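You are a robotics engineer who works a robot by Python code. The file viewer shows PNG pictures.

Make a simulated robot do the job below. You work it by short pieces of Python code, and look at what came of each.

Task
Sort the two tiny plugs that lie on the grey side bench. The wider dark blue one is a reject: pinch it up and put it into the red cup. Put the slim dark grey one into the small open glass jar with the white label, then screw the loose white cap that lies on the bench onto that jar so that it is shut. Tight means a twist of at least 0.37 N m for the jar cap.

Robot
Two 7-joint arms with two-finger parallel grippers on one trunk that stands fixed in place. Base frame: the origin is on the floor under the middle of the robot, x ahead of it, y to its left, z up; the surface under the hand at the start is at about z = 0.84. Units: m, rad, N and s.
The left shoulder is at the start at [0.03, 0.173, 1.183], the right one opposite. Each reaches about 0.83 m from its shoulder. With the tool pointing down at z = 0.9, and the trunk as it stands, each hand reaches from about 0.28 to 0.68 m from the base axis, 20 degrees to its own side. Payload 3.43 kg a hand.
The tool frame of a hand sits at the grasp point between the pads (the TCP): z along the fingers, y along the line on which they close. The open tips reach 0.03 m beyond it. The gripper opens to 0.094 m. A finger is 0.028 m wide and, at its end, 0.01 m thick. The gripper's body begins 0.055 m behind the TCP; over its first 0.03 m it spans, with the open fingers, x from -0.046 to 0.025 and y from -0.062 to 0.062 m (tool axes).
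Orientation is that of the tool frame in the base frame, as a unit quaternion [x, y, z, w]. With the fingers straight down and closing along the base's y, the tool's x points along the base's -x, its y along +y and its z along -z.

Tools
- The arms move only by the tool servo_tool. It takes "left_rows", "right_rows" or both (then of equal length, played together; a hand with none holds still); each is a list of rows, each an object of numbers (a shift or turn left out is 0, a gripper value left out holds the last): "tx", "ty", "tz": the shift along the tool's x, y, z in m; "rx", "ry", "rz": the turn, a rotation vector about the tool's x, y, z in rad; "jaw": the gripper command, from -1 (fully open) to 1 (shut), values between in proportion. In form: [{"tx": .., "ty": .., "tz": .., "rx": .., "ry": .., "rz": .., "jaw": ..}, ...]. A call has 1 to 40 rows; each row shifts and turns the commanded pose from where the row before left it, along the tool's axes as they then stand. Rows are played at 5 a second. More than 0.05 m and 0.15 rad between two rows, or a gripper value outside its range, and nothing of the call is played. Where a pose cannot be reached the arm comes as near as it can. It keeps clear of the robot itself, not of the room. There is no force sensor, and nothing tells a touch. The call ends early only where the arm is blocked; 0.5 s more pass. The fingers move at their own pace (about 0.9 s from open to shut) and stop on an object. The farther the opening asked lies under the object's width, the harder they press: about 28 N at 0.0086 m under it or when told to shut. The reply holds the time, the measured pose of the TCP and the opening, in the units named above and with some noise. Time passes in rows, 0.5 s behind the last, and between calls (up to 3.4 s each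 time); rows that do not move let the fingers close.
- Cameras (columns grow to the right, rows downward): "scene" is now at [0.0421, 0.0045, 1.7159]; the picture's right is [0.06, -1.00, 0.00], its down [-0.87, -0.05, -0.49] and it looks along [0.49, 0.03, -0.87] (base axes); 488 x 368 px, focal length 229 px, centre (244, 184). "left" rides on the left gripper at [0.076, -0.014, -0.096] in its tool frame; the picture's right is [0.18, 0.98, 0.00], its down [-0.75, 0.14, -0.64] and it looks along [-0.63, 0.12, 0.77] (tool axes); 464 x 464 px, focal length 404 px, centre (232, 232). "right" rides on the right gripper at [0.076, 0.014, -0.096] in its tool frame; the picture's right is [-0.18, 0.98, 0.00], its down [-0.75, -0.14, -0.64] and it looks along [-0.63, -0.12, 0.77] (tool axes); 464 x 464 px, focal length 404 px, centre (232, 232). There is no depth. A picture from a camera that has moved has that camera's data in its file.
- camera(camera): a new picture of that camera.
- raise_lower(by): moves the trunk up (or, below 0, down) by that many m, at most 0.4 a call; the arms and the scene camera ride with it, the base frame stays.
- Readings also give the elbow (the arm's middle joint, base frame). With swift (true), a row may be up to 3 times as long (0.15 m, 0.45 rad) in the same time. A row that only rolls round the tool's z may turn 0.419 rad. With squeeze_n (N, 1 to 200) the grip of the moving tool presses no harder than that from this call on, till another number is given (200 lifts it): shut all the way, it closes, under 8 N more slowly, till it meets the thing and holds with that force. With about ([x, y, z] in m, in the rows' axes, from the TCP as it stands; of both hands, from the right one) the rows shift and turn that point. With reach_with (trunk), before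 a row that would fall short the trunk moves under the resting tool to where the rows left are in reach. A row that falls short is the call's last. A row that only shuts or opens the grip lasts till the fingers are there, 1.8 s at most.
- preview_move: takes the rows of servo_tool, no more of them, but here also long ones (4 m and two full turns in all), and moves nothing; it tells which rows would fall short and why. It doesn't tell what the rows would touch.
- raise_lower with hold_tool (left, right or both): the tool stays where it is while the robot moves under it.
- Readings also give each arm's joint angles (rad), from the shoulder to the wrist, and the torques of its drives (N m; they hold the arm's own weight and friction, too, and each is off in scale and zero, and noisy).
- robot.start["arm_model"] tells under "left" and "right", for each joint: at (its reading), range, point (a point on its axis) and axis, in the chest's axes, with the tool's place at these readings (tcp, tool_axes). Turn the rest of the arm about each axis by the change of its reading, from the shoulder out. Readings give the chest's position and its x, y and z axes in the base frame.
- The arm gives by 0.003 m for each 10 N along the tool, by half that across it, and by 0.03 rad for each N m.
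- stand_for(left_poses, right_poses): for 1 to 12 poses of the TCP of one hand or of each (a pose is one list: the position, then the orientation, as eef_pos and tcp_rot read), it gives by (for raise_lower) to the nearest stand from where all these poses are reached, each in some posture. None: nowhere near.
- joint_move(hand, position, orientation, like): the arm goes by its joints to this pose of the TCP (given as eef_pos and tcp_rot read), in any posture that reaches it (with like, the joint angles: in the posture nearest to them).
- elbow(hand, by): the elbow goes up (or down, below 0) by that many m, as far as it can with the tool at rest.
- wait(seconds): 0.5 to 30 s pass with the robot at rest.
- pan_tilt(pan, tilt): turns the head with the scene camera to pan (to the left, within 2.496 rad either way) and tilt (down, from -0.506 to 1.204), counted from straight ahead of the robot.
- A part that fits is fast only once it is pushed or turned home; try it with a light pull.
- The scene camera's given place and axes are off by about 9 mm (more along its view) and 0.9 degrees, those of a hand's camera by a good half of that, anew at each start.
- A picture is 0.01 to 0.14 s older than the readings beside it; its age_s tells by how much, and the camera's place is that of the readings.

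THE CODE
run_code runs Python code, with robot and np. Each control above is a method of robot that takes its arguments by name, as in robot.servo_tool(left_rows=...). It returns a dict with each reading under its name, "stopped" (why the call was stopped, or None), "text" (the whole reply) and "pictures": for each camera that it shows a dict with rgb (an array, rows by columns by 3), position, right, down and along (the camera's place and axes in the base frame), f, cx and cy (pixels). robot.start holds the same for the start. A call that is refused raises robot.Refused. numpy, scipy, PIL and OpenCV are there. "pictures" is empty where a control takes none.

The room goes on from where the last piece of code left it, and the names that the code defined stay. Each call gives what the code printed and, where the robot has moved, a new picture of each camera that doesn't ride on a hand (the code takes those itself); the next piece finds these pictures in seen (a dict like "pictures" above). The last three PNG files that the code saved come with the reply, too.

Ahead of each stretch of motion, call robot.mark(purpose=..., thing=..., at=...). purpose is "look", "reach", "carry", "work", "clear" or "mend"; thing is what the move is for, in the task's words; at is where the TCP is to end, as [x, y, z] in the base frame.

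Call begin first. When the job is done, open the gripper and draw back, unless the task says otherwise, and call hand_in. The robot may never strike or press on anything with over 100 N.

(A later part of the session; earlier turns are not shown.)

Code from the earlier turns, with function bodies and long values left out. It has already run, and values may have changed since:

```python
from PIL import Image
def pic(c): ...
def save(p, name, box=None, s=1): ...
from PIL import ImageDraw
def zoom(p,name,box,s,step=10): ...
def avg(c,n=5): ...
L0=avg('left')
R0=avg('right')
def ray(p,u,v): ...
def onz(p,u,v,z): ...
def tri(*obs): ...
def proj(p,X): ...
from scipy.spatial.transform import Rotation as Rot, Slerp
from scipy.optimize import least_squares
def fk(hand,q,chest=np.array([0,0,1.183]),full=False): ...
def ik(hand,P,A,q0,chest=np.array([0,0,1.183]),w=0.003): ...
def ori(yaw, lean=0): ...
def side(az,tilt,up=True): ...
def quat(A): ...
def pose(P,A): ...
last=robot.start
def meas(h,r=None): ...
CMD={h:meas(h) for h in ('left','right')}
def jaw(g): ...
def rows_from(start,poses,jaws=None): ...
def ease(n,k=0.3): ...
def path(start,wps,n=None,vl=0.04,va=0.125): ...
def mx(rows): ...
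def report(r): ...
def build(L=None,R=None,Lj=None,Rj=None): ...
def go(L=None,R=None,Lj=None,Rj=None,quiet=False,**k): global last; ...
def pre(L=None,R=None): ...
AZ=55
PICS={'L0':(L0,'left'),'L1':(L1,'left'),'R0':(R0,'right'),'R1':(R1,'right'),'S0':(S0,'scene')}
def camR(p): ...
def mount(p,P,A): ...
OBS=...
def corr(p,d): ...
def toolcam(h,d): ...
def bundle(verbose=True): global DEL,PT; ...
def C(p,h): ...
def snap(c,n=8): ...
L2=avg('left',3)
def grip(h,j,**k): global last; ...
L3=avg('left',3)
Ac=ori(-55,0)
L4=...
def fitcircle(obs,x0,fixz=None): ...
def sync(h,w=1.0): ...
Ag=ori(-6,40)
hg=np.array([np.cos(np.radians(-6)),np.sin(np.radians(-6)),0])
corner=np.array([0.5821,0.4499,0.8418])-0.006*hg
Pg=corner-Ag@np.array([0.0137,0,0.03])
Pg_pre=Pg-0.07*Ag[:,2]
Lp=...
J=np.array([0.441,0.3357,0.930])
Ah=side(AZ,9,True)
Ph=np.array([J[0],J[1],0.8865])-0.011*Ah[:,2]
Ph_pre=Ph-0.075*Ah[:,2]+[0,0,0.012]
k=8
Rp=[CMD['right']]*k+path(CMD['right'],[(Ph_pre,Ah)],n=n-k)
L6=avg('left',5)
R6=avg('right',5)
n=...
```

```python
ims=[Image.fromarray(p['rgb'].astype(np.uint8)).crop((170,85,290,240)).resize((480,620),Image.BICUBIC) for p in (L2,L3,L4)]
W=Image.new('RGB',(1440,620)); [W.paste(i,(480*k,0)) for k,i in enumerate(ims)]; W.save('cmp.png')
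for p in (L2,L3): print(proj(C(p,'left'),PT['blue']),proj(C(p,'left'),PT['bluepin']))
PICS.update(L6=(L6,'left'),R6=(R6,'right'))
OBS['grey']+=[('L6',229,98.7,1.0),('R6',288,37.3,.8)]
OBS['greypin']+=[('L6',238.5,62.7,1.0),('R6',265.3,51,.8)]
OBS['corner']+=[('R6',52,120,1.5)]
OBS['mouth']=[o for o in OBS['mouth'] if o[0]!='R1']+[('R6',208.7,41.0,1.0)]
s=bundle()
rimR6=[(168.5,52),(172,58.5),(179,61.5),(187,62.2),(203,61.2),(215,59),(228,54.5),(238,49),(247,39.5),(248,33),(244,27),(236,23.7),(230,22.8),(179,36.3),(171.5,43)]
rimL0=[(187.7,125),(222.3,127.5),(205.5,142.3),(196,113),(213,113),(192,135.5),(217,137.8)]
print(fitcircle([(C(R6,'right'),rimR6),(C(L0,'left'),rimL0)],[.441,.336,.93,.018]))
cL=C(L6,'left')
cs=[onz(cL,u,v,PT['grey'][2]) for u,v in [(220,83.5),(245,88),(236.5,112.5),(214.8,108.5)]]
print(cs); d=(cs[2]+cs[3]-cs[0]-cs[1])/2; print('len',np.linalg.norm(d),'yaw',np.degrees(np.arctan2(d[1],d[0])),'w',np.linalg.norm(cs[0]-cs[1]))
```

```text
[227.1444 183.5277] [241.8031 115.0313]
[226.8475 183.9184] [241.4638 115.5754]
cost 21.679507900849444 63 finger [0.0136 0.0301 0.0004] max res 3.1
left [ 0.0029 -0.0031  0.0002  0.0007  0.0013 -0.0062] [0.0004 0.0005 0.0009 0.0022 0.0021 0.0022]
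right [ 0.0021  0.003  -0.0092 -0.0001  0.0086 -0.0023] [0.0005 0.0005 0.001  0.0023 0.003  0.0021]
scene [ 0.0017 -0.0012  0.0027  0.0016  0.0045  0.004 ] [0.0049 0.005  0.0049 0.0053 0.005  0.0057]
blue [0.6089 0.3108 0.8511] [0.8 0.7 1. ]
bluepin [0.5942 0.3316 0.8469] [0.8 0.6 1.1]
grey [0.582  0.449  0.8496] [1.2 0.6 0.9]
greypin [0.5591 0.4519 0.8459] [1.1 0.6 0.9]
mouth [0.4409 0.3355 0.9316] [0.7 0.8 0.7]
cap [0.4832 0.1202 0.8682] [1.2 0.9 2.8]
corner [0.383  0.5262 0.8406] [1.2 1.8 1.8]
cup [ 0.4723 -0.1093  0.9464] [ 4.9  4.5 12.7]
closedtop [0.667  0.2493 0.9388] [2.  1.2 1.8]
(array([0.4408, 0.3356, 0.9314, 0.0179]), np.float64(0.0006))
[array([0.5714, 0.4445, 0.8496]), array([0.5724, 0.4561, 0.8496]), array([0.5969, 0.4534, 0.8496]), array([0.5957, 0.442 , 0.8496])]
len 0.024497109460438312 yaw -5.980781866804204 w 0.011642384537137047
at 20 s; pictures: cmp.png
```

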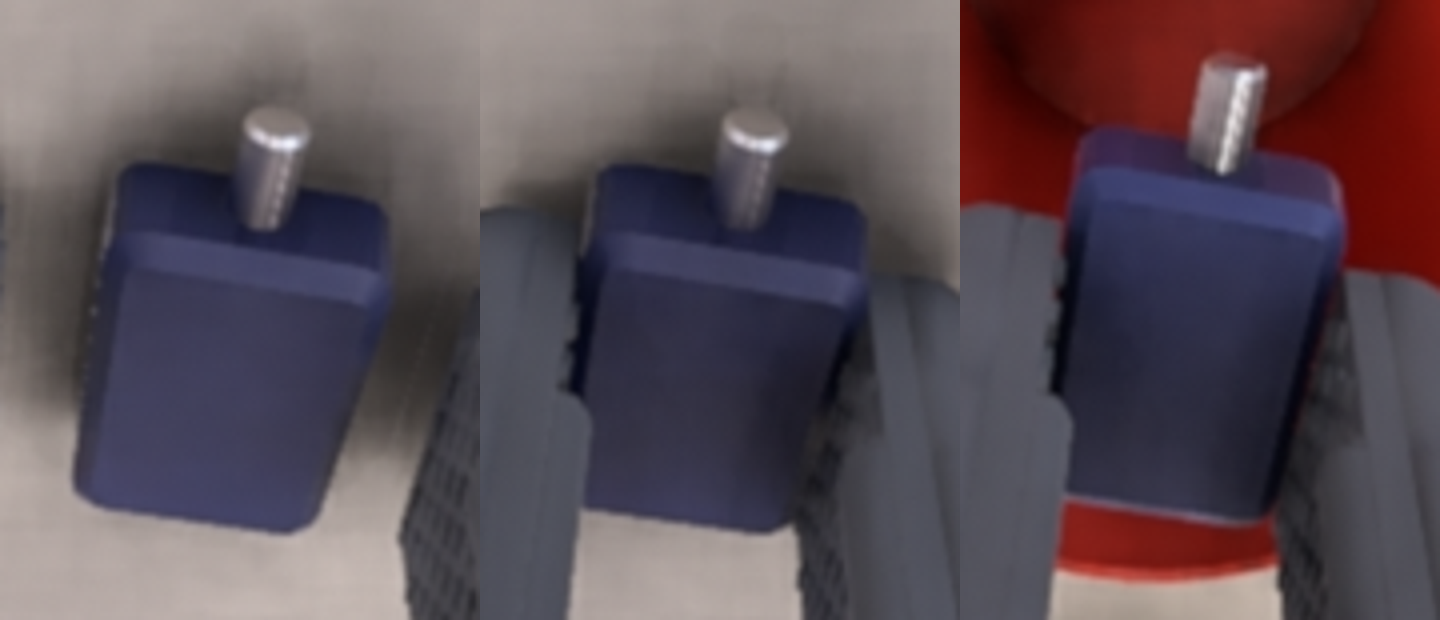

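```python
J=np.array([0.4408,0.3356,0.9314])
corner=np.array([0.583,0.449,0.8422])-0.005*hg
Pg=corner-Ag@np.array([0.0137,0,0.03])
Ph=np.array([J[0],J[1],0.8865])-0.011*Ah[:,2]
eL=meas('left')[0]-CMD['left'][0]; eR=meas('right')[0]-CMD['right'][0]
Lp=path(CMD['left'],[(Pg-0.5*eL,Ag)],n=7); Rp=path(CMD['right'],[(Ph-0.7*eR,Ah)],n=7)
pv=robot.preview_move(**build(Lp,Rp))['text']; print(pv)
if 'every row is in reach' in pv:
    robot.mark(purpose='reach',thing='slim dark grey plug (left hand) and glass jar (right hand)',at=Pg.tolist())
    go(Lp,Rp,Rj=list(np.linspace(jaw(.078),jaw(.062),7)))
    print('off target',meas('left')[0]-Pg,meas('right')[0]-Ph)
    L7=avg('left',3); R7=avg('right',3); r7=last
    save(L7,'l.png',None,2); save(R7,'r.png',None,2)
```

```text
every row is in reach
t 22.3 stopped None chest [0.001, -0.0, 1.1837]
left [0.5708 0.4474 0.8724] err mm [ 1.2 -2.9 -1.7] rot err [0.002 0.005 0.001] gap 0.0313 
   q [0.902, 1.038, 0.387, 1.375, -0.042, 0.099, -1.004] tau [-4.75, -16.03, 4.65, -3.07, 0.03, -0.51, 0.02] elbow [0.2222, 0.4301, 1.2341]
right [0.4348 0.3257 0.8884] err mm [ 1.2 -0.7  0.1] rot err [-0.002 -0.002  0.003] gap 0.0621 
   q [0.03, 1.958, 0.791, 1.436, -0.581, -0.756, 2.023] tau [-3.96, -11.75, 6.8, 1.0, -0.57, -0.57, -0.13] elbow [0.3213, -0.1068, 1.0535]
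off target [ 0.0015 -0.003  -0.0016] [ 0.0002 -0.001   0.0002]
at 22 s; pictures: scene, l.png, r.png
```

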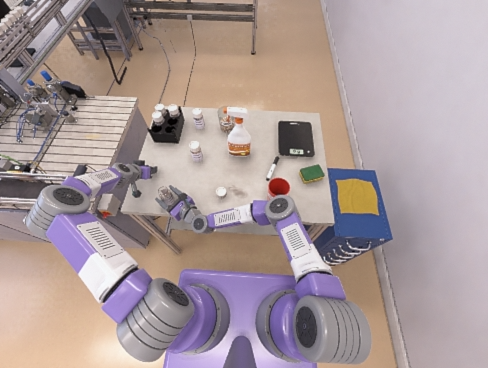

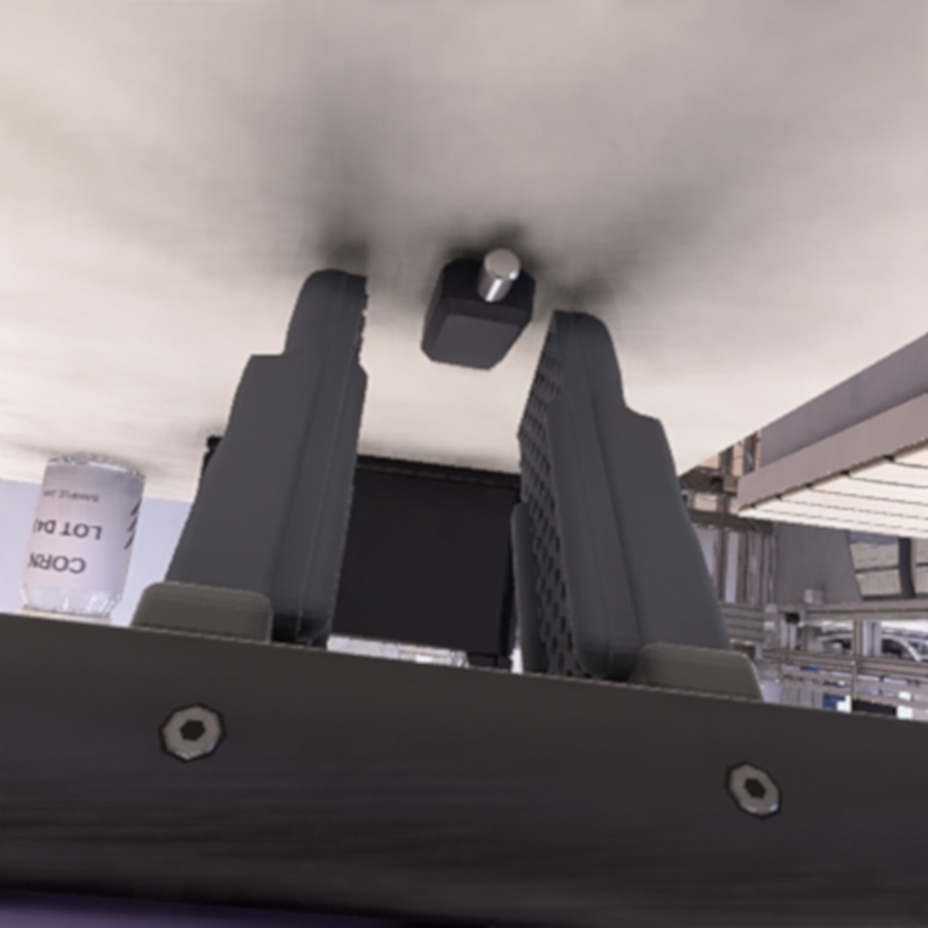

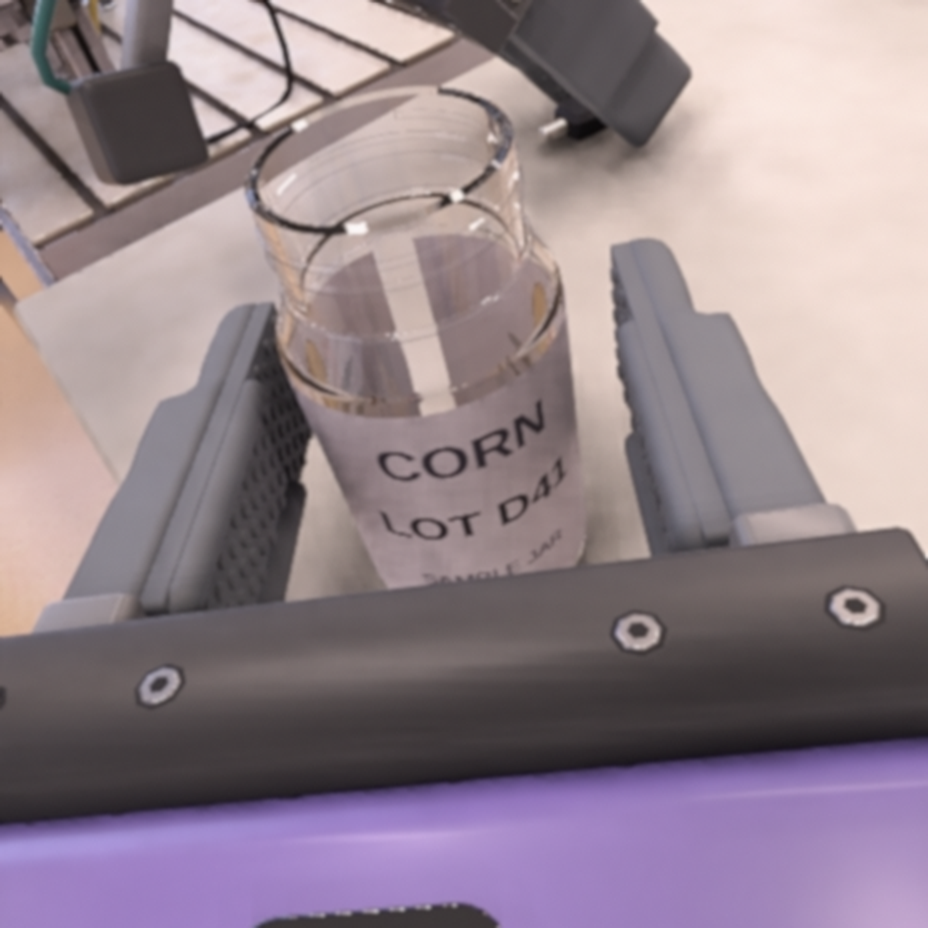

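```python
zoom(R7,'r.png',(110,30,370,220),5)
def circ(cam,c,r,n=40,A=np.eye(3)):
    return np.array([proj(cam,np.asarray(c)+A@[r*np.cos(t),r*np.sin(t),0]) for t in np.linspace(0,2*np.pi,n,endpoint=False)])
def overlay(p,name,box,s,ptsets):
    zoom(p,name,box,s); im=Image.open(name); d=ImageDraw.Draw(im)
    for pts,col in ptsets:
        for u,v in pts:
            X,Y=(u-box[0])*s,(v-box[1])*s; d.ellipse([X-1.5,Y-1.5,X+1.5,Y+1.5],fill=col)
    im.save(name)
cR=C(R7,'right')
overlay(R7,'r.png',(110,30,370,220),5,[(circ(cR,J,.0179),'lime'),([proj(cR,PT['greypin'])],'cyan')])
P,A=meas('right'); print('jar axis in right tool',A.T@(np.array([J[0],J[1],.8865])-P))
P,A=meas('left'); print('plug in left tool',A.T@(np.array([.583,.449,.8452])-P), proj(C(L7,'left'),PT['greypin']))
```

```text
jar axis in right tool [-0.0001 -0.0007  0.0117]
plug in left tool [0.0082 0.0028 0.0286] [251.1684 136.4455]
at 22 s; pictures: r.png
```

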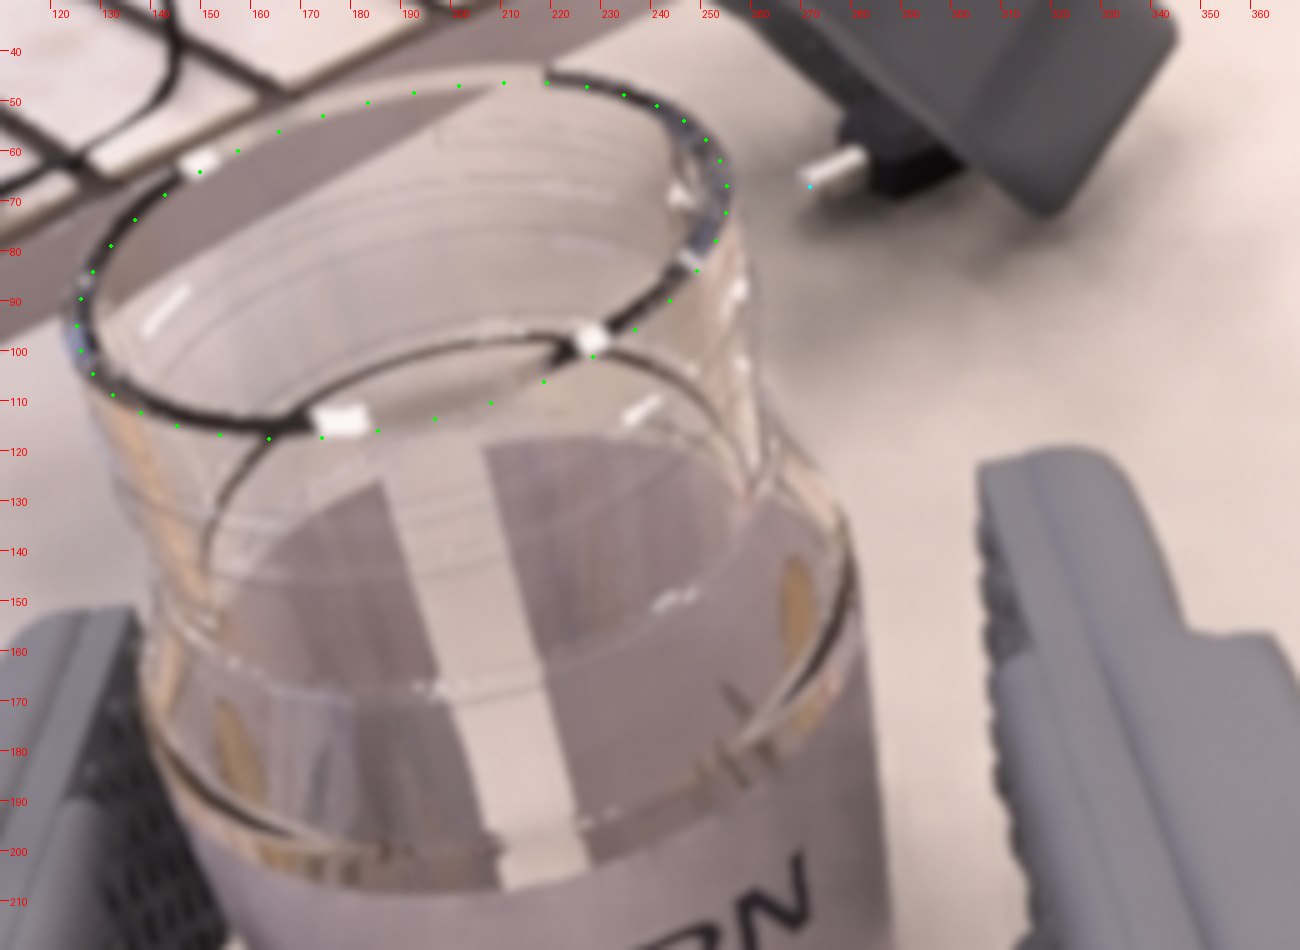

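```python
P,A=CMD['left']; P2=P+A[:,1]*0.0028+np.array([0,0,0.0004])
robot.mark(purpose='reach',thing='slim dark grey plug',at=Pg.tolist())
go([(P2,A),(P2,A)],Lj=[jaw(0.024),1.0],squeeze_n=14)
if last['left_finger_gap']>0.017: grip('left',1)
L8=avg('left',2); R8=avg('right',2); r8=last
if 0.009<last['left_finger_gap']<0.017:
    robot.mark(purpose='carry',thing='slim dark grey plug to the glass jar',at=[0.445,0.336,0.965])
    Lp=path(CMD['left'],[(P2+[-0.005,-0.002,0.03],A)],n=4)
    go(Lp,[CMD['right']]*4,Rj=[jaw(0.052),jaw(0.044),jaw(0.036),1.0])
L9=avg('left',2); R9=avg('right',2); r9=last
ims=[Image.fromarray(p['rgb'].astype(np.uint8)).crop((170,85,290,240)).resize((480,620),Image.BICUBIC) for p in (L7,L8,L9)]
W=Image.new('RGB',(1440,620)); [W.paste(i,(480*k,0)) for k,i in enumerate(ims)]; W.save('cmp.png'); save(R9,'r.png',None,2)
```

```text
t 23.5 stopped None chest [0.001, 0.0002, 1.1836]
left [0.5695 0.4509 0.8723] err mm [-0.4 -2.2 -2.2] rot err [ 0.003  0.005 -0.003] gap 0.0154 
   q [0.904, 1.04, 0.389, 1.363, -0.045, 0.108, -1.005] tau [-5.18, -16.76, 4.48, -2.98, 0.05, -0.46, 0.06] elbow [0.2216, 0.4292, 1.2331]
right [0.4347 0.3258 0.8881] err mm [ 1.1 -0.6 -0.2] rot err [-0.001 -0.003  0.004] gap 0.0621 
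   q [0.031, 1.958, 0.791, 1.436, -0.579, -0.756, 2.021] tau [-4.02, -12.32, 7.5, 0.63, -0.69, -0.56, -0.1] elbow [0.3199, -0.1093, 1.054]
t 24.8 stopped None chest [0.001, 0.0002, 1.1836]
left [0.5653 0.45   0.9038] err mm [ 0.4 -1.1 -0.7] rot err [ 0.003  0.005 -0.003] gap 0.0154 
   q [0.897, 0.949, 0.382, 1.442, -0.031, 0.113, -0.977] tau [-4.67, -15.94, 4.96, -3.45, 0.03, -0.42, 0.05] elbow [0.2161, 0.4277, 1.261]
right [0.4347 0.3258 0.8882] err mm [ 1.1 -0.6 -0.1] rot err [-0.004 -0.001 -0.001] gap 0.0449 
   q [0.031, 1.958, 0.792, 1.436, -0.579, -0.756, 2.021] tau [-3.97, -12.42, 7.05, 1.22, -0.69, -0.59, -0.06] elbow [0.3199, -0.1093, 1.054]
at 25 s; pictures: scene, cmp.png, r.png
```

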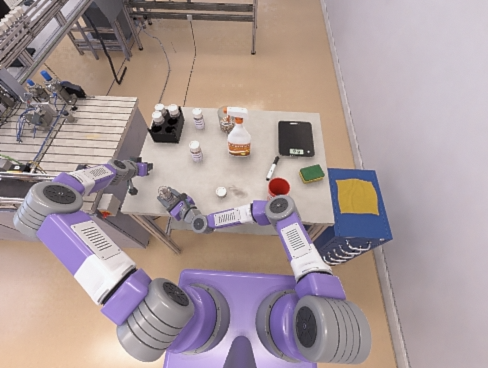

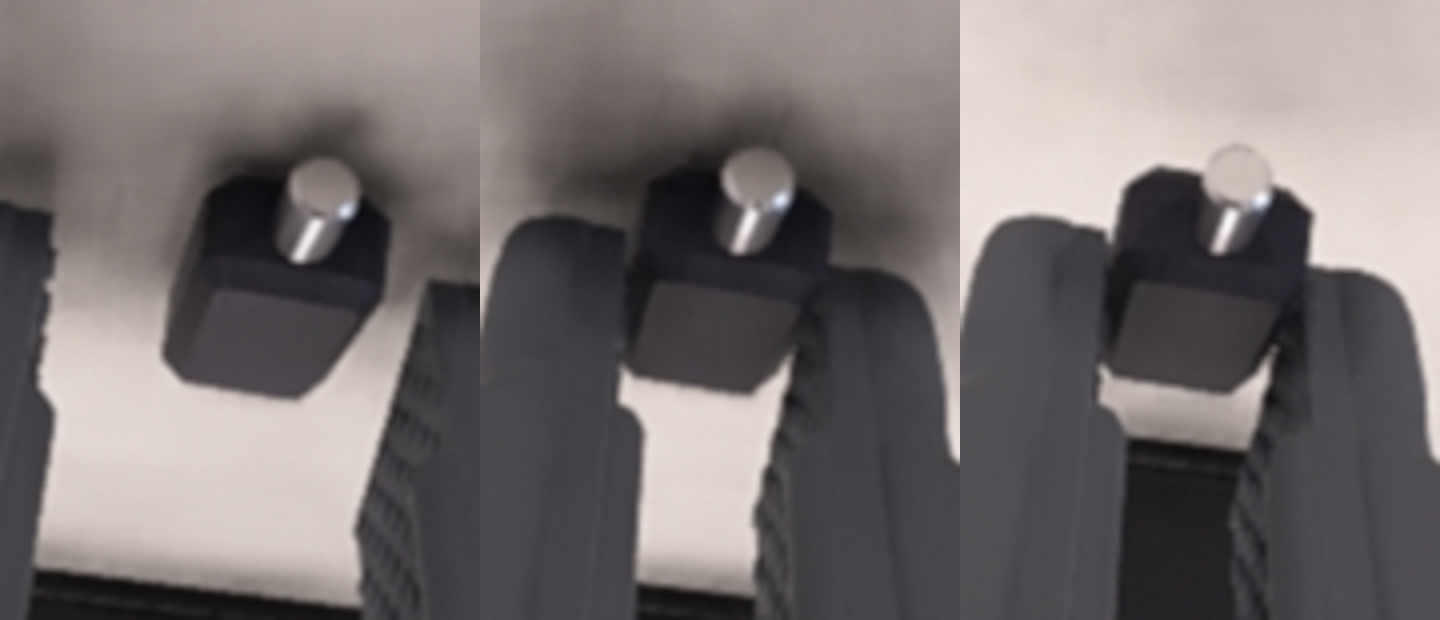

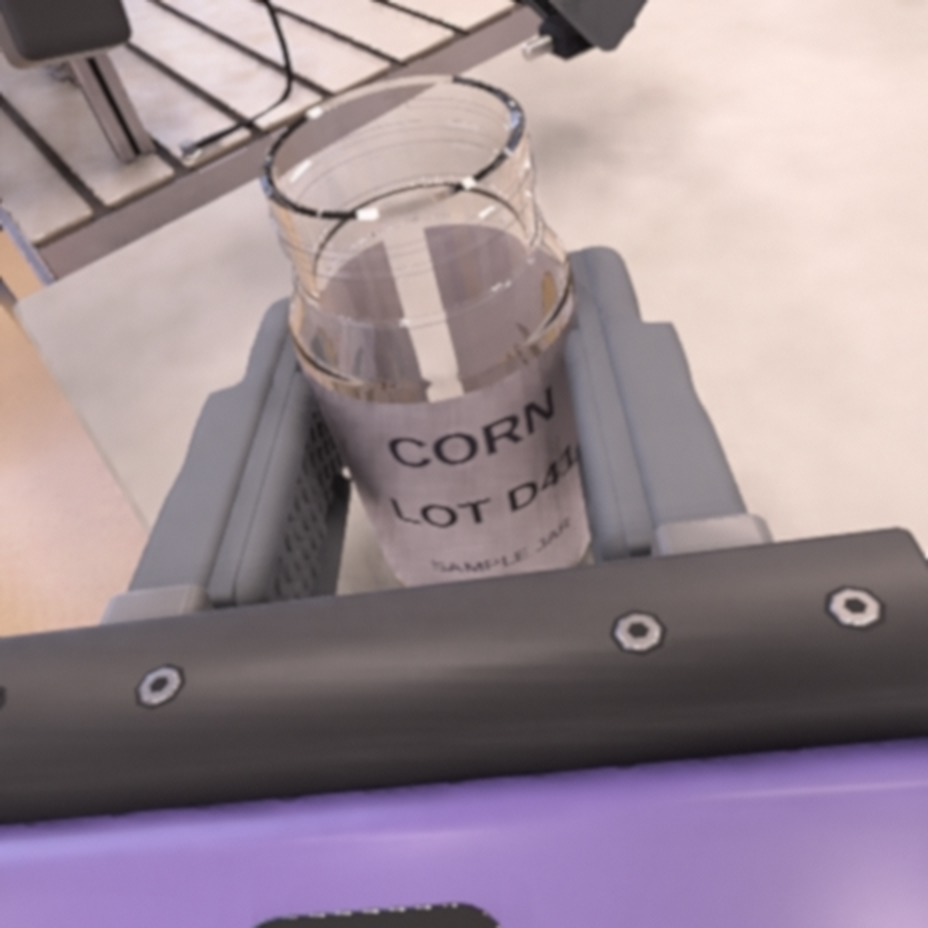

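```python
R9=avg('right',6)
import cv2
g7=cv2.cvtColor(R7['rgb'].astype(np.uint8),cv2.COLOR_RGB2GRAY); g9=cv2.cvtColor(R9['rgb'].astype(np.uint8),cv2.COLOR_RGB2GRAY)
def track(ga,gb,u,v,w=9,sr=16):
    T=ga[v-w:v+w+1,u-w:u+w+1].astype(np.float32); S=gb[v-w-sr:v+w+sr+1,u-w-sr:u+w+sr+1].astype(np.float32)
    T=cv2.resize(T,None,fx=4,fy=4,interpolation=cv2.INTER_CUBIC); S=cv2.resize(S,None,fx=4,fy=4,interpolation=cv2.INTER_CUBIC)
    m=cv2.matchTemplate(S,T,cv2.TM_CCOEFF_NORMED); _,q,_,loc=cv2.minMaxLoc(m)
    return loc[0]/4-sr,loc[1]/4-sr,round(q,2)
for nm,u,v in [('C',200,233),('R',245,222),('N',263,210),('L',198,261),('D',255,252),('sample',232,283),('gap',218,204),('bg',140,50),('bg2',40,125)]:
    print(nm,track(g7,g9,u,v,w=7 if nm=='sample' else 9))
cR=C(R9,'right')
overlay(R9,'r.png',(110,20,330,310),4.5,[(circ(cR,J,.0179),'lime')])
print(R7['position'],R9['position'],R7['along'],R9['along'])
```

```text
C (5.5, -7.0, 0.99)
R (5.0, -6.75, 0.99)
N (5.0, -6.5, 0.94)
L (5.0, -6.5, 0.95)
D (4.75, -6.5, 0.98)
sample (4.25, -6.75, 0.97)
gap (4.0, -7.0, 0.98)
bg (-0.25, -0.25, 0.99)
bg2 (15.75, -8.25, 0.97)
[0.3983 0.2496 0.9793] [0.3982 0.2498 0.9792] [ 0.2836  0.6068 -0.7425] [ 0.2833  0.6065 -0.7428]
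at 25 s; pictures: r.png
```

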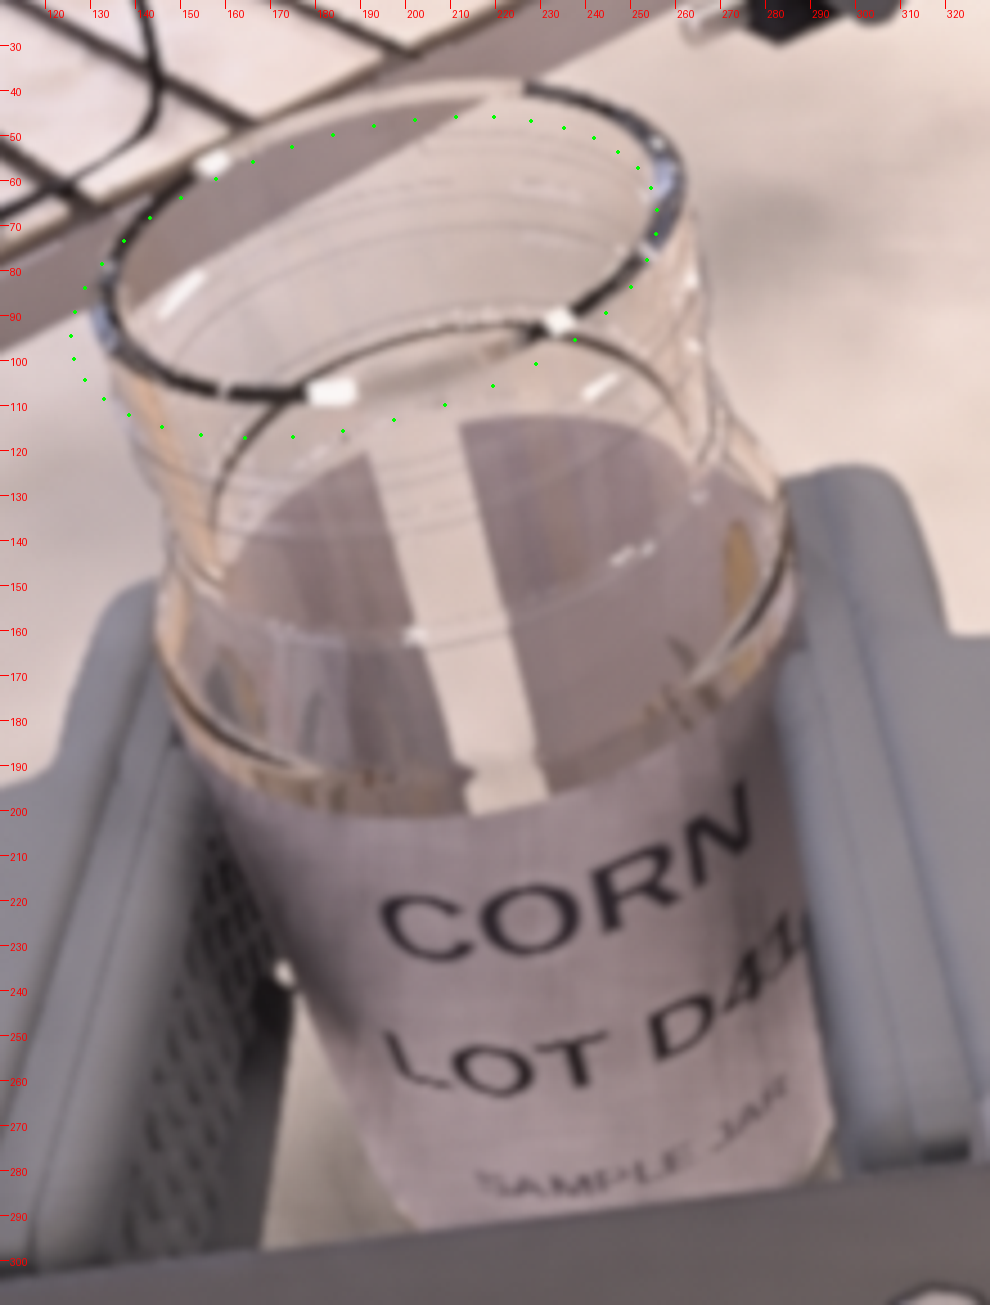

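```python
c7=C(R7,'right'); c9=C(R9,'right')
rim7=[(126.7,93),(131,106),(145,113),(160,115.2),(222,101),(240,90),(252,77),(254,65),(246,54),(235,48),(222,45),(142,68),(132,79)]
rim9=[(133.2,86),(137,99),(150,105.5),(166,107.7),(228,94.5),(245,84),(257,71),(259.5,60),(252,48.5),(241,42.3),(228,39.3),(148,62),(138,73)]
x7,_=fitcircle([(c7,rim7),(C(R6,'right'),rimR6),(C(L0,'left'),rimL0)],[.441,.336,.93,.018]); print(x7,_)
x7,_=fitcircle([(c7,rim7)],x7,fixz=0.9318); print(x7,_)
def oncyl(cam,u,v,c,r):
    o,d=ray(cam,u,v); a=d[:2]@d[:2]; b=2*d[:2]@(o[:2]-c[:2]); cc=(o[:2]-c[:2])@(o[:2]-c[:2])-r*r
    return o+d*(-b-np.sqrt(b*b-4*a*cc))/(2*a)
tp=[(200,233),(245,222),(263,210),(198,261),(255,252),(232,283),(225,232),(222,264),(270,245)]
X=[oncyl(c7,u,v,x7,.0226) for u,v in tp]; T=[np.array([u,v])+track(g7,g9,u,v,w=7)[:2] for u,v in tp]
print([x[2].round(3) for x in X])
c0=np.array([x7[0],x7[1],0.8865]); m0=np.array([x7[0],x7[1],0.9318])
def f(x,tilt=1):
    Rm=Rot.from_rotvec(x[3:]).as_matrix(); r=[]
    for Xi,t in zip(X,T): r+=list((proj(c9,c0+x[:3]+Rm@(Xi-c0))-t)/.25)
    cc=circ(c9,c0+x[:3]+Rm@(m0-c0),x7[3],1500,Rm)
    for p in rim9: r.append(np.min(np.linalg.norm(cc-p,axis=1))/.6)
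    return np.r_[r,x[3:]/np.array([.03,.03,.05])/tilt]
for tl in (1,0.01):
    s=least_squares(f,[.001,.001,0,0,0,0],x_scale=1e-3,diff_step=None,args=(tl,)); print(s.x,s.cost,'mouth',c0+s.x[:3]+Rot.from_rotvec(s.x[3:]).apply(m0-c0))
```

```text
[0.4409 0.3358 0.9315 0.0179] 0.0012
[0.4409 0.3359 0.9315 0.0176] 0.0003
[np.float64(0.893), np.float64(0.894), np.float64(0.895), np.float64(0.877), np.float64(0.879), np.float64(0.865), np.float64(0.893), np.float64(0.877), np.float64(0.877)]
[ 0.0026  0.001   0.0002  0.0019 -0.0027 -0.0027] 7.4623241981879245 mouth [0.4434 0.3368 0.932 ]
[ 0.0026  0.0011  0.0001  0.     -0.     -0.    ] 8.632700434058503 mouth [0.4435 0.337  0.9319]
at 25 s; pictures: none, as the robot has not moved
```

```python
J=np.array([0.4435,0.3370,0.9319])
P8,A8=meas('left',r8)
pc=A8.T@(np.array([.583,.449,.8452])-P8); pc[1]=0
ax=A8.T@hg; ax[1]=0; ax/=np.linalg.norm(ax); upv=np.cross(ax,[0,1,0]); upv*=np.sign(upv@(A8.T@[0,0,1]))
print(pc,ax,upv)
def plugpts():
    o=[pc+a*0.0135*ax+b*0.0077*np.array([0,1,0])+c*0.0044*upv for a in(-1,1) for b in(-1,1) for c in(-1,1)]
    return np.array(o+[pc-0.0235*ax])
tips=np.array([[sx*.0137,sy*y,.03] for sx in(-1,1) for sy in(-1,1) for y in (.0077,.0177)])
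Aj=ori(-6,-20)
pw=(Aj@plugpts().T).T; tw=(Aj@tips.T).T; cw=Aj@pc
print((pw-cw).round(4),(tw-cw).round(4),sep='\n')
Pj=np.array([J[0]+0.0005-cw[0],J[1]-cw[1],J[2]+0.0025-tw[:,2].min()])
print(Pj,'plug low',Pj[2]+pw[:,2].min()-J[2])
Pj_pre=Pj+[0,0,0.013]
Lp=path(CMD['left'],[([0.54,0.43,0.965],ori(-6,22)),([0.485,0.36,0.995],ori(-6,-8)),(Pj_pre,Aj)],va=0.11)
print(len(Lp)); pv=robot.preview_move(**build(Lp))['text']; print(pv)
if 'every row is in reach' in pv:
    robot.mark(purpose='carry',thing='slim dark grey plug to the glass jar',at=Pj.tolist())
    go(Lp)
    L10=avg('left',3); R10=avg('right',3); r10=last
    P,A=meas('left'); pp=(A@plugpts().T).T+P
    cL=C(L10,'left'); cR=C(R10,'right')
    overlay(L10,'l.png',(120,40,340,280),4,[(circ(cL,J,.0176),'lime'),([proj(cL,x) for x in pp],'red')])
    overlay(R10,'r.png',(100,0,320,160),5,[(circ(cR,J,.0176),'lime'),([proj(cR,x) for x in pp],'red')])
    print('plug centre off',P+A@pc-J)
```

```text
[0.0068 0.     0.0296] [-0.7695  0.      0.6387] [-0.6387  0.     -0.7695]
[[-0.0114 -0.0065  0.0094]
 [-0.0038 -0.0073  0.0139]
 [-0.0097  0.0088  0.0094]
 [-0.0022  0.008   0.0139]
 [ 0.0022 -0.008  -0.0139]
 [ 0.0097 -0.0088 -0.0094]
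 [ 0.0038  0.0073 -0.0139]
 [ 0.0114  0.0065 -0.0094]
 [-0.0118  0.0012  0.0203]]
[[ 0.0182 -0.0097 -0.0074]
 [ 0.0172 -0.0196 -0.0074]
 [ 0.0198  0.0057 -0.0074]
 [ 0.0209  0.0156 -0.0074]
 [-0.0074 -0.007   0.0019]
 [-0.0084 -0.0169  0.0019]
 [-0.0058  0.0083  0.0019]
 [-0.0047  0.0183  0.0019]]
[0.4604 0.3353 0.9673] plug low -0.003937571671628226
13
every row is in reach
t 28.0 stopped None chest [0.001, 0.0002, 1.1836]
left [0.462  0.3349 0.9809] err mm [ 1.6 -0.4  0.6] rot err [-0.001  0.009  0.003] gap 0.0154 
   q [0.089, 0.866, -0.33, 1.361, -0.234, 1.183, -0.262] tau [-5.42, -14.5, 0.72, -4.46, -0.12, 0.42, 0.0] elbow [0.298, 0.2712, 1.3439]
right [0.4347 0.3258 0.8882] err mm [ 1.1 -0.6 -0.1] rot err [-0.004 -0.001 -0.001] gap 0.0449 
   q [0.031, 1.96, 0.792, 1.436, -0.579, -0.756, 2.021] tau [-4.49, -12.39, 7.6, 1.09, -0.79, -0.58, -0.02] elbow [0.3199, -0.1093, 1.054]
plug centre off [ 0.0018 -0.0005  0.0237]
at 28 s; pictures: scene, l.png, r.png
```

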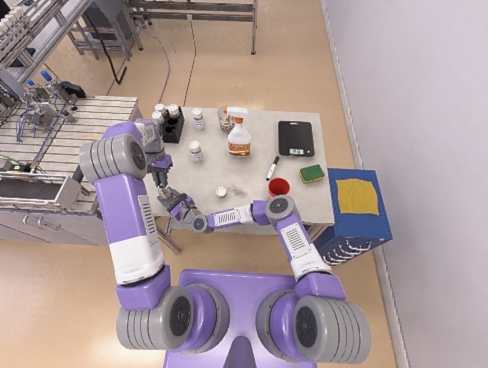

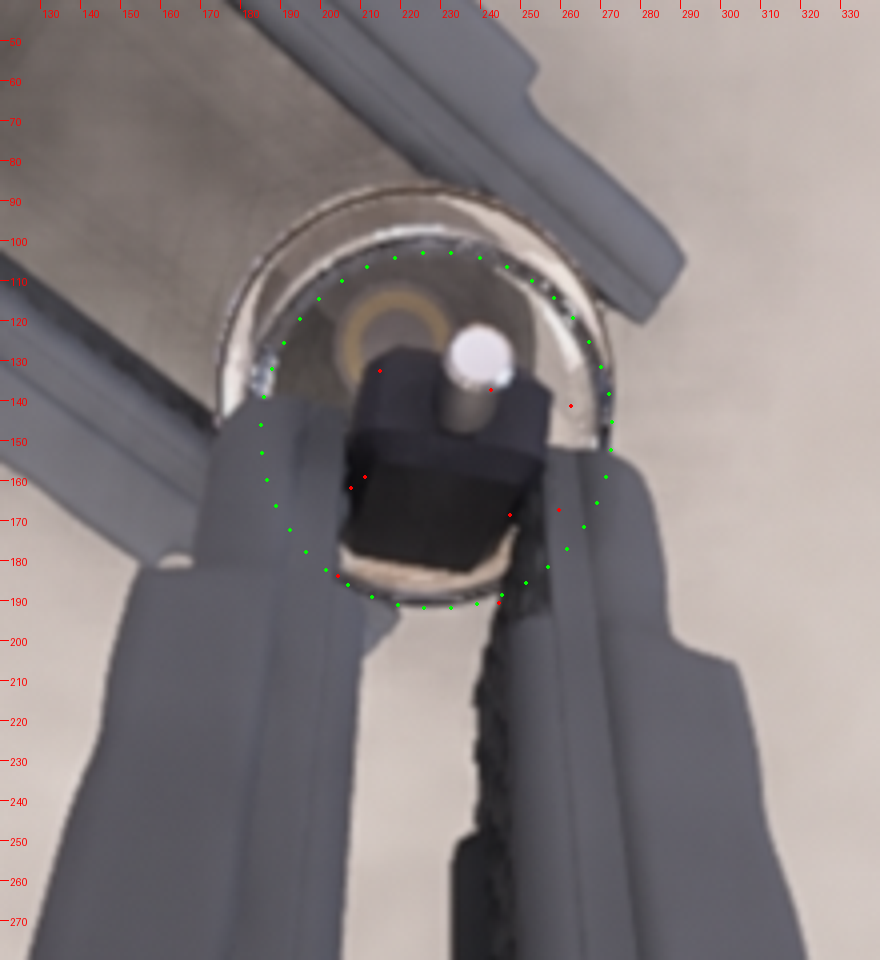

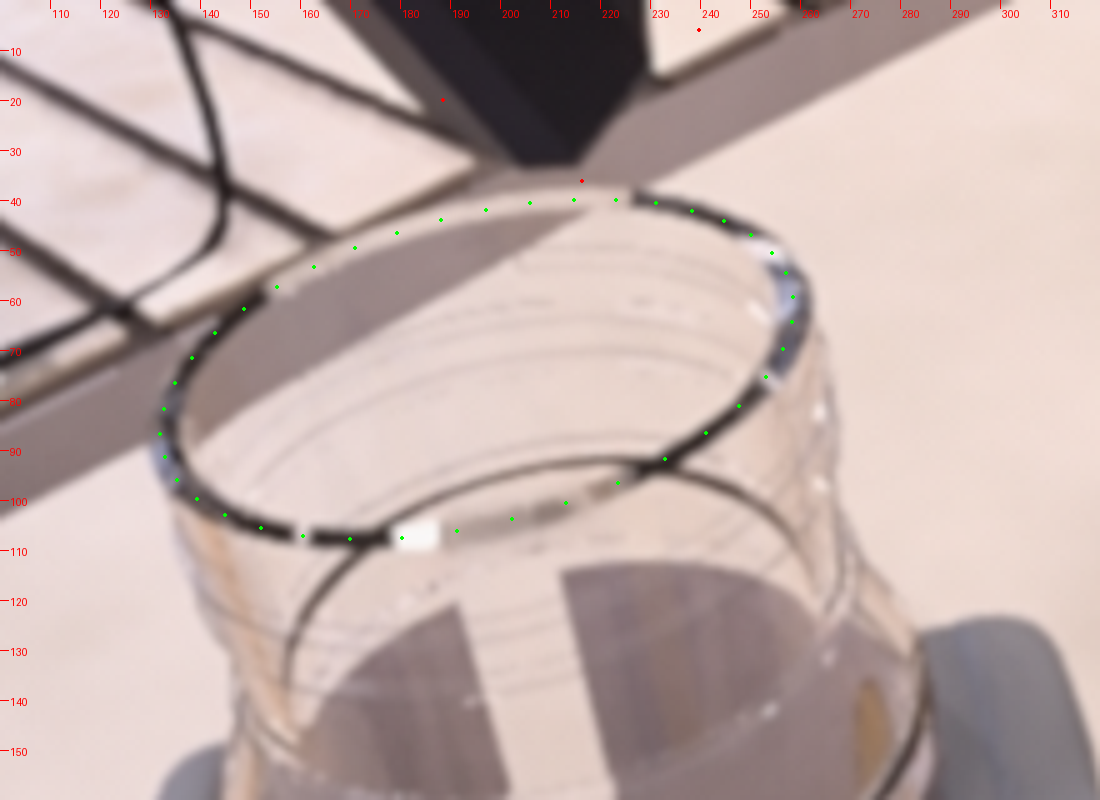

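```python
P,A=CMD['left']
Lp=path(CMD['left'],[(P+[0.0006,0.0012,-0.0128],A)],n=3)
go(Lp)
L11=avg('left',2); R11=avg('right',2)
P,A=meas('left'); off=P+A@pc-J; print('plug centre off',off,'tip over rim',(P+(A@tips.T).T)[:,2].min()-J[2])
if last['stopped'] is None and abs(off[0]-0.002)<0.0025 and abs(off[1]-0.0007)<0.0025:
    robot.mark(purpose='clear',thing='slim dark grey plug in the glass jar',at=P.tolist())
    grip('left',jaw(0.028))
L12=avg('left',3); R12=avg('right',3)
def strip(ps,box,s,name):
    ims=[Image.fromarray(p['rgb'].astype(np.uint8)).crop(box) for p in ps]; w,h=int(ims[0].width*s),int(ims[0].height*s)
    W=Image.new('RGB',(w*len(ims),h)); [W.paste(i.resize((w,h),Image.BICUBIC),(w*k,0)) for k,i in enumerate(ims)]; W.save(name)
strip([L11,L12],(130,50,330,260),3.5,'l.png'); strip([R11,R12],(100,0,320,230),3.2,'r.png')
```

```text
t 29.1 stopped None chest [0.001, 0.0002, 1.1836]
left [0.4619 0.3368 0.9659] err mm [ 0.9  0.3 -1.6] rot err [-0.001  0.007  0.003] gap 0.0154 
   q [0.101, 0.89, -0.328, 1.358, -0.232, 1.159, -0.26] tau [-5.63, -14.61, 0.47, -4.56, -0.12, 0.45, -0.03] elbow [0.2994, 0.2739, 1.3332]
right [0.4347 0.3258 0.8882] err mm [ 1.1 -0.6 -0.1] rot err [-0.002 -0.002  0.001] gap 0.0449 
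   q [0.031, 1.958, 0.792, 1.436, -0.579, -0.756, 2.021] tau [-3.84, -12.72, 6.83, 1.03, -0.63, -0.57, -0.13] elbow [0.3199, -0.1093, 1.054]
plug centre off [0.0018 0.0014 0.0087] tip over rim 0.0010708952970559515
t 29.6 stopped None chest [0.0011, 0.0002, 1.1836]
left [0.4622 0.3369 0.9659] err mm [ 1.2  0.4 -1.6] rot err [-0.001  0.007  0.003] gap 0.028 
   q [0.101, 0.89, -0.328, 1.358, -0.232, 1.159, -0.262] tau [-5.47, -14.78, 0.59, -4.24, -0.12, 0.56, 0.0] elbow [0.2994, 0.2739, 1.3332]
right [0.4347 0.3258 0.8882] err mm [ 1.1 -0.6 -0.1] rot err [-0.002 -0.002  0.001] gap 0.0449 
   q [0.031, 1.96, 0.792, 1.436, -0.579, -0.756, 2.021] tau [-3.88, -12.48, 7.11, 1.04, -0.74, -0.64, -0.01] elbow [0.3199, -0.1093, 1.054]
at 30 s; pictures: scene, l.png, r.png
```

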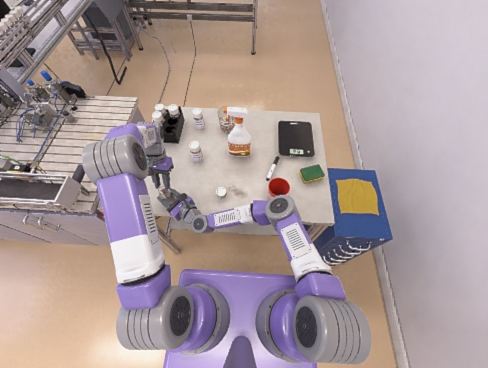

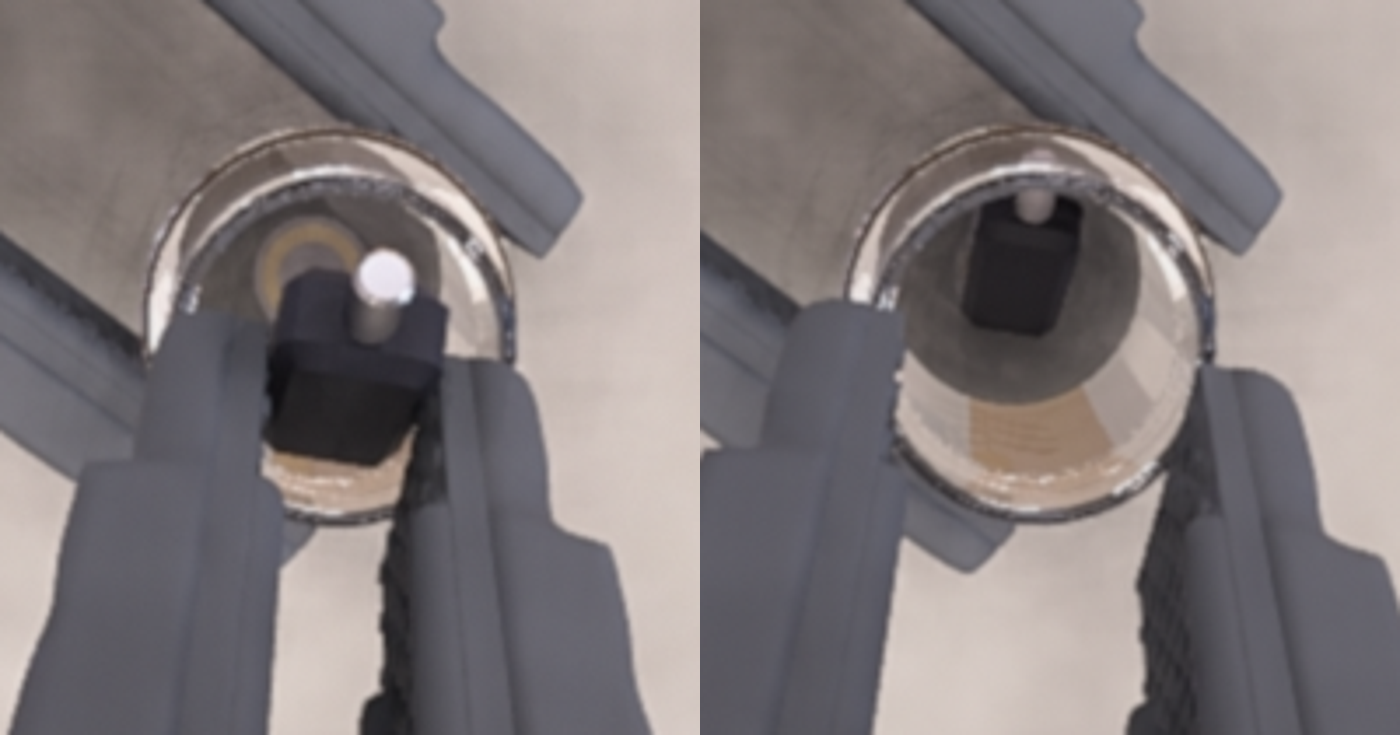

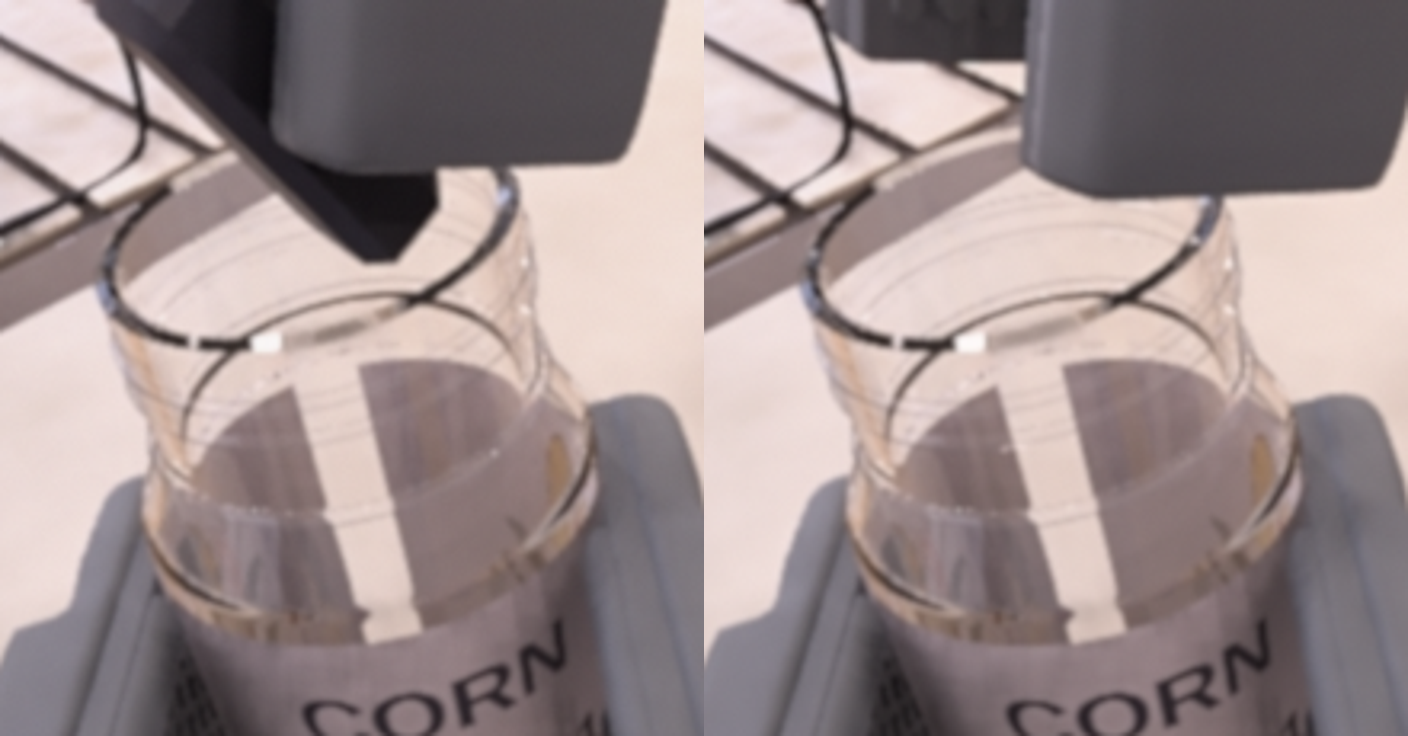

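```python
Ak=ori(135,0); Pk_pre=np.array([0.4832,0.1202,0.945])
Lp=path(CMD['left'],[([0.472,0.335,1.0],ori(5,-14)),([0.50,0.24,1.005],ori(65,-3)),([0.488,0.135,0.975],ori(120,0)),(Pk_pre,Ak)],va=0.135)
n=len(Lp); print(n,mx(build(Lp)['left_rows']))
pv=robot.preview_move(**build(Lp))['text']; print(pv)
if 'every row is in reach' in pv:
    robot.mark(purpose='reach',thing='loose white cap',at=[0.4832,0.1202,0.876])
    go(Lp,Lj=[None]*4+list(np.linspace(jaw(.032),jaw(.064),n-4)))
    L13=avg('left',5); r13=last
    cL=C(L13,'left')
    overlay(L13,'l.png',(130,0,350,220),4.5,[(circ(cL,PT['cap'],.0212),'lime'),(circ(cL,[PT['cap'][0],PT['cap'][1],.8408],.0212),'red')])
```

```text
25 (np.float64(0.01609527016576855), np.float64(0.12698061370906155))
every row is in reach
t 35.6 stopped None chest [0.001, 0.0002, 1.1836]
left [0.4842 0.1181 0.9439] err mm [ 1.  -2.1 -1.1] rot err [ 0.003  0.007 -0.005] gap 0.0641 
   q [-0.627, 1.052, -0.775, 1.716, 0.513, 0.663, 2.079] tau [-5.49, -12.91, -1.95, -3.65, -0.06, 0.04, 0.03] elbow [0.2802, 0.078, 1.3643]
right [0.4347 0.3258 0.8882] err mm [ 1.1 -0.6 -0.1] rot err [-0.002 -0.002  0.003] gap 0.0449 
   q [0.031, 1.96, 0.792, 1.436, -0.579, -0.756, 2.021] tau [-3.74, -12.74, 7.14, 0.87, -0.67, -0.55, -0.09] elbow [0.3199, -0.1093, 1.054]
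at 36 s; pictures: scene, l.png
```

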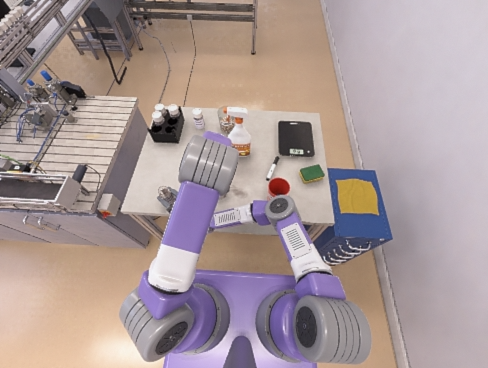

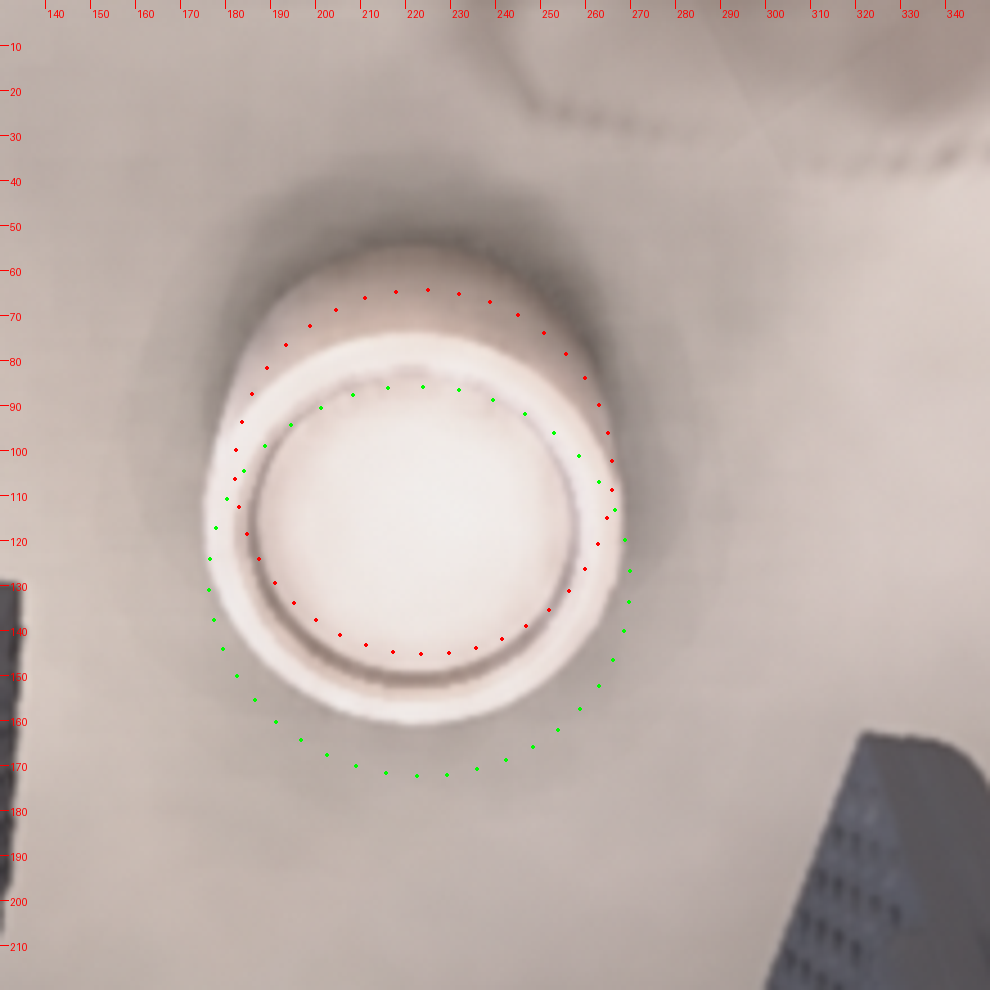

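```python
top13=[(175.3,114),(268.5,118),(222,73.5),(222,161),(189,86),(255,86.5),(188,147),(256,147)]
bot13=[(222,54),(200,59.5),(245,60),(187,71),(257,72)]
cL=C(L13,'left')
for z in (0.860,0.863,0.866):
    x,e=fitcircle([(cL,top13)],[.485,.117,z,.021],fixz=z); print(x,e,'L0',onz(C(L0,'left'),23.5,104.5,z),'R0',onz(C(R0,'right'),331.5,38.3,z))
    bb=[onz(cL,u,v,0.8408) for u,v in bot13]; print('   base radii',[round(float(np.linalg.norm(b[:2]-x[:2])),4) for b in bb])
x,e=fitcircle([(cL,top13)],[.485,.117,.864,.021],fixz=.864); uv=proj(cL,[x[0],x[1],.864]); print(uv)
PICS.update(L13=(L13,'left'),L12=(L12,'left'),R12=(R12,'right'),L7=(L7,'left'),R7=(R7,'right'))
OBS['cap']=[o for o in OBS['cap'] if o[0]!='L13']+[('L13',uv[0],uv[1],.7)]
zoom(L12,'l.png',(160,70,300,220),7)
zoom(L0,'l0.png',(0,70,70,135),12,step=5)
zoom(R0,'r0.png',(300,0,370,70),12,step=5)
```

```text
[0.4853 0.1197 0.86   0.0216] 0.0002 L0 [0.4881 0.1164 0.86  ] R0 [0.4849 0.1215 0.86  ]
   base radii [0.0239, 0.0238, 0.0238, 0.0233, 0.0229]
[0.4864 0.1189 0.863  0.0213] 0.0002 L0 [0.4866 0.1177 0.863 ] R0 [0.484  0.1209 0.863 ]
   base radii [0.0225, 0.0226, 0.0225, 0.0224, 0.0219]
[0.4875 0.118  0.866  0.0209] 0.0002 L0 [0.4851 0.1191 0.866 ] R0 [0.4832 0.1204 0.866 ]
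   base radii [0.0211, 0.0214, 0.0213, 0.0216, 0.0209]
[221.8832 120.4184]
at 36 s; pictures: l.png, l0.png, r0.png
```

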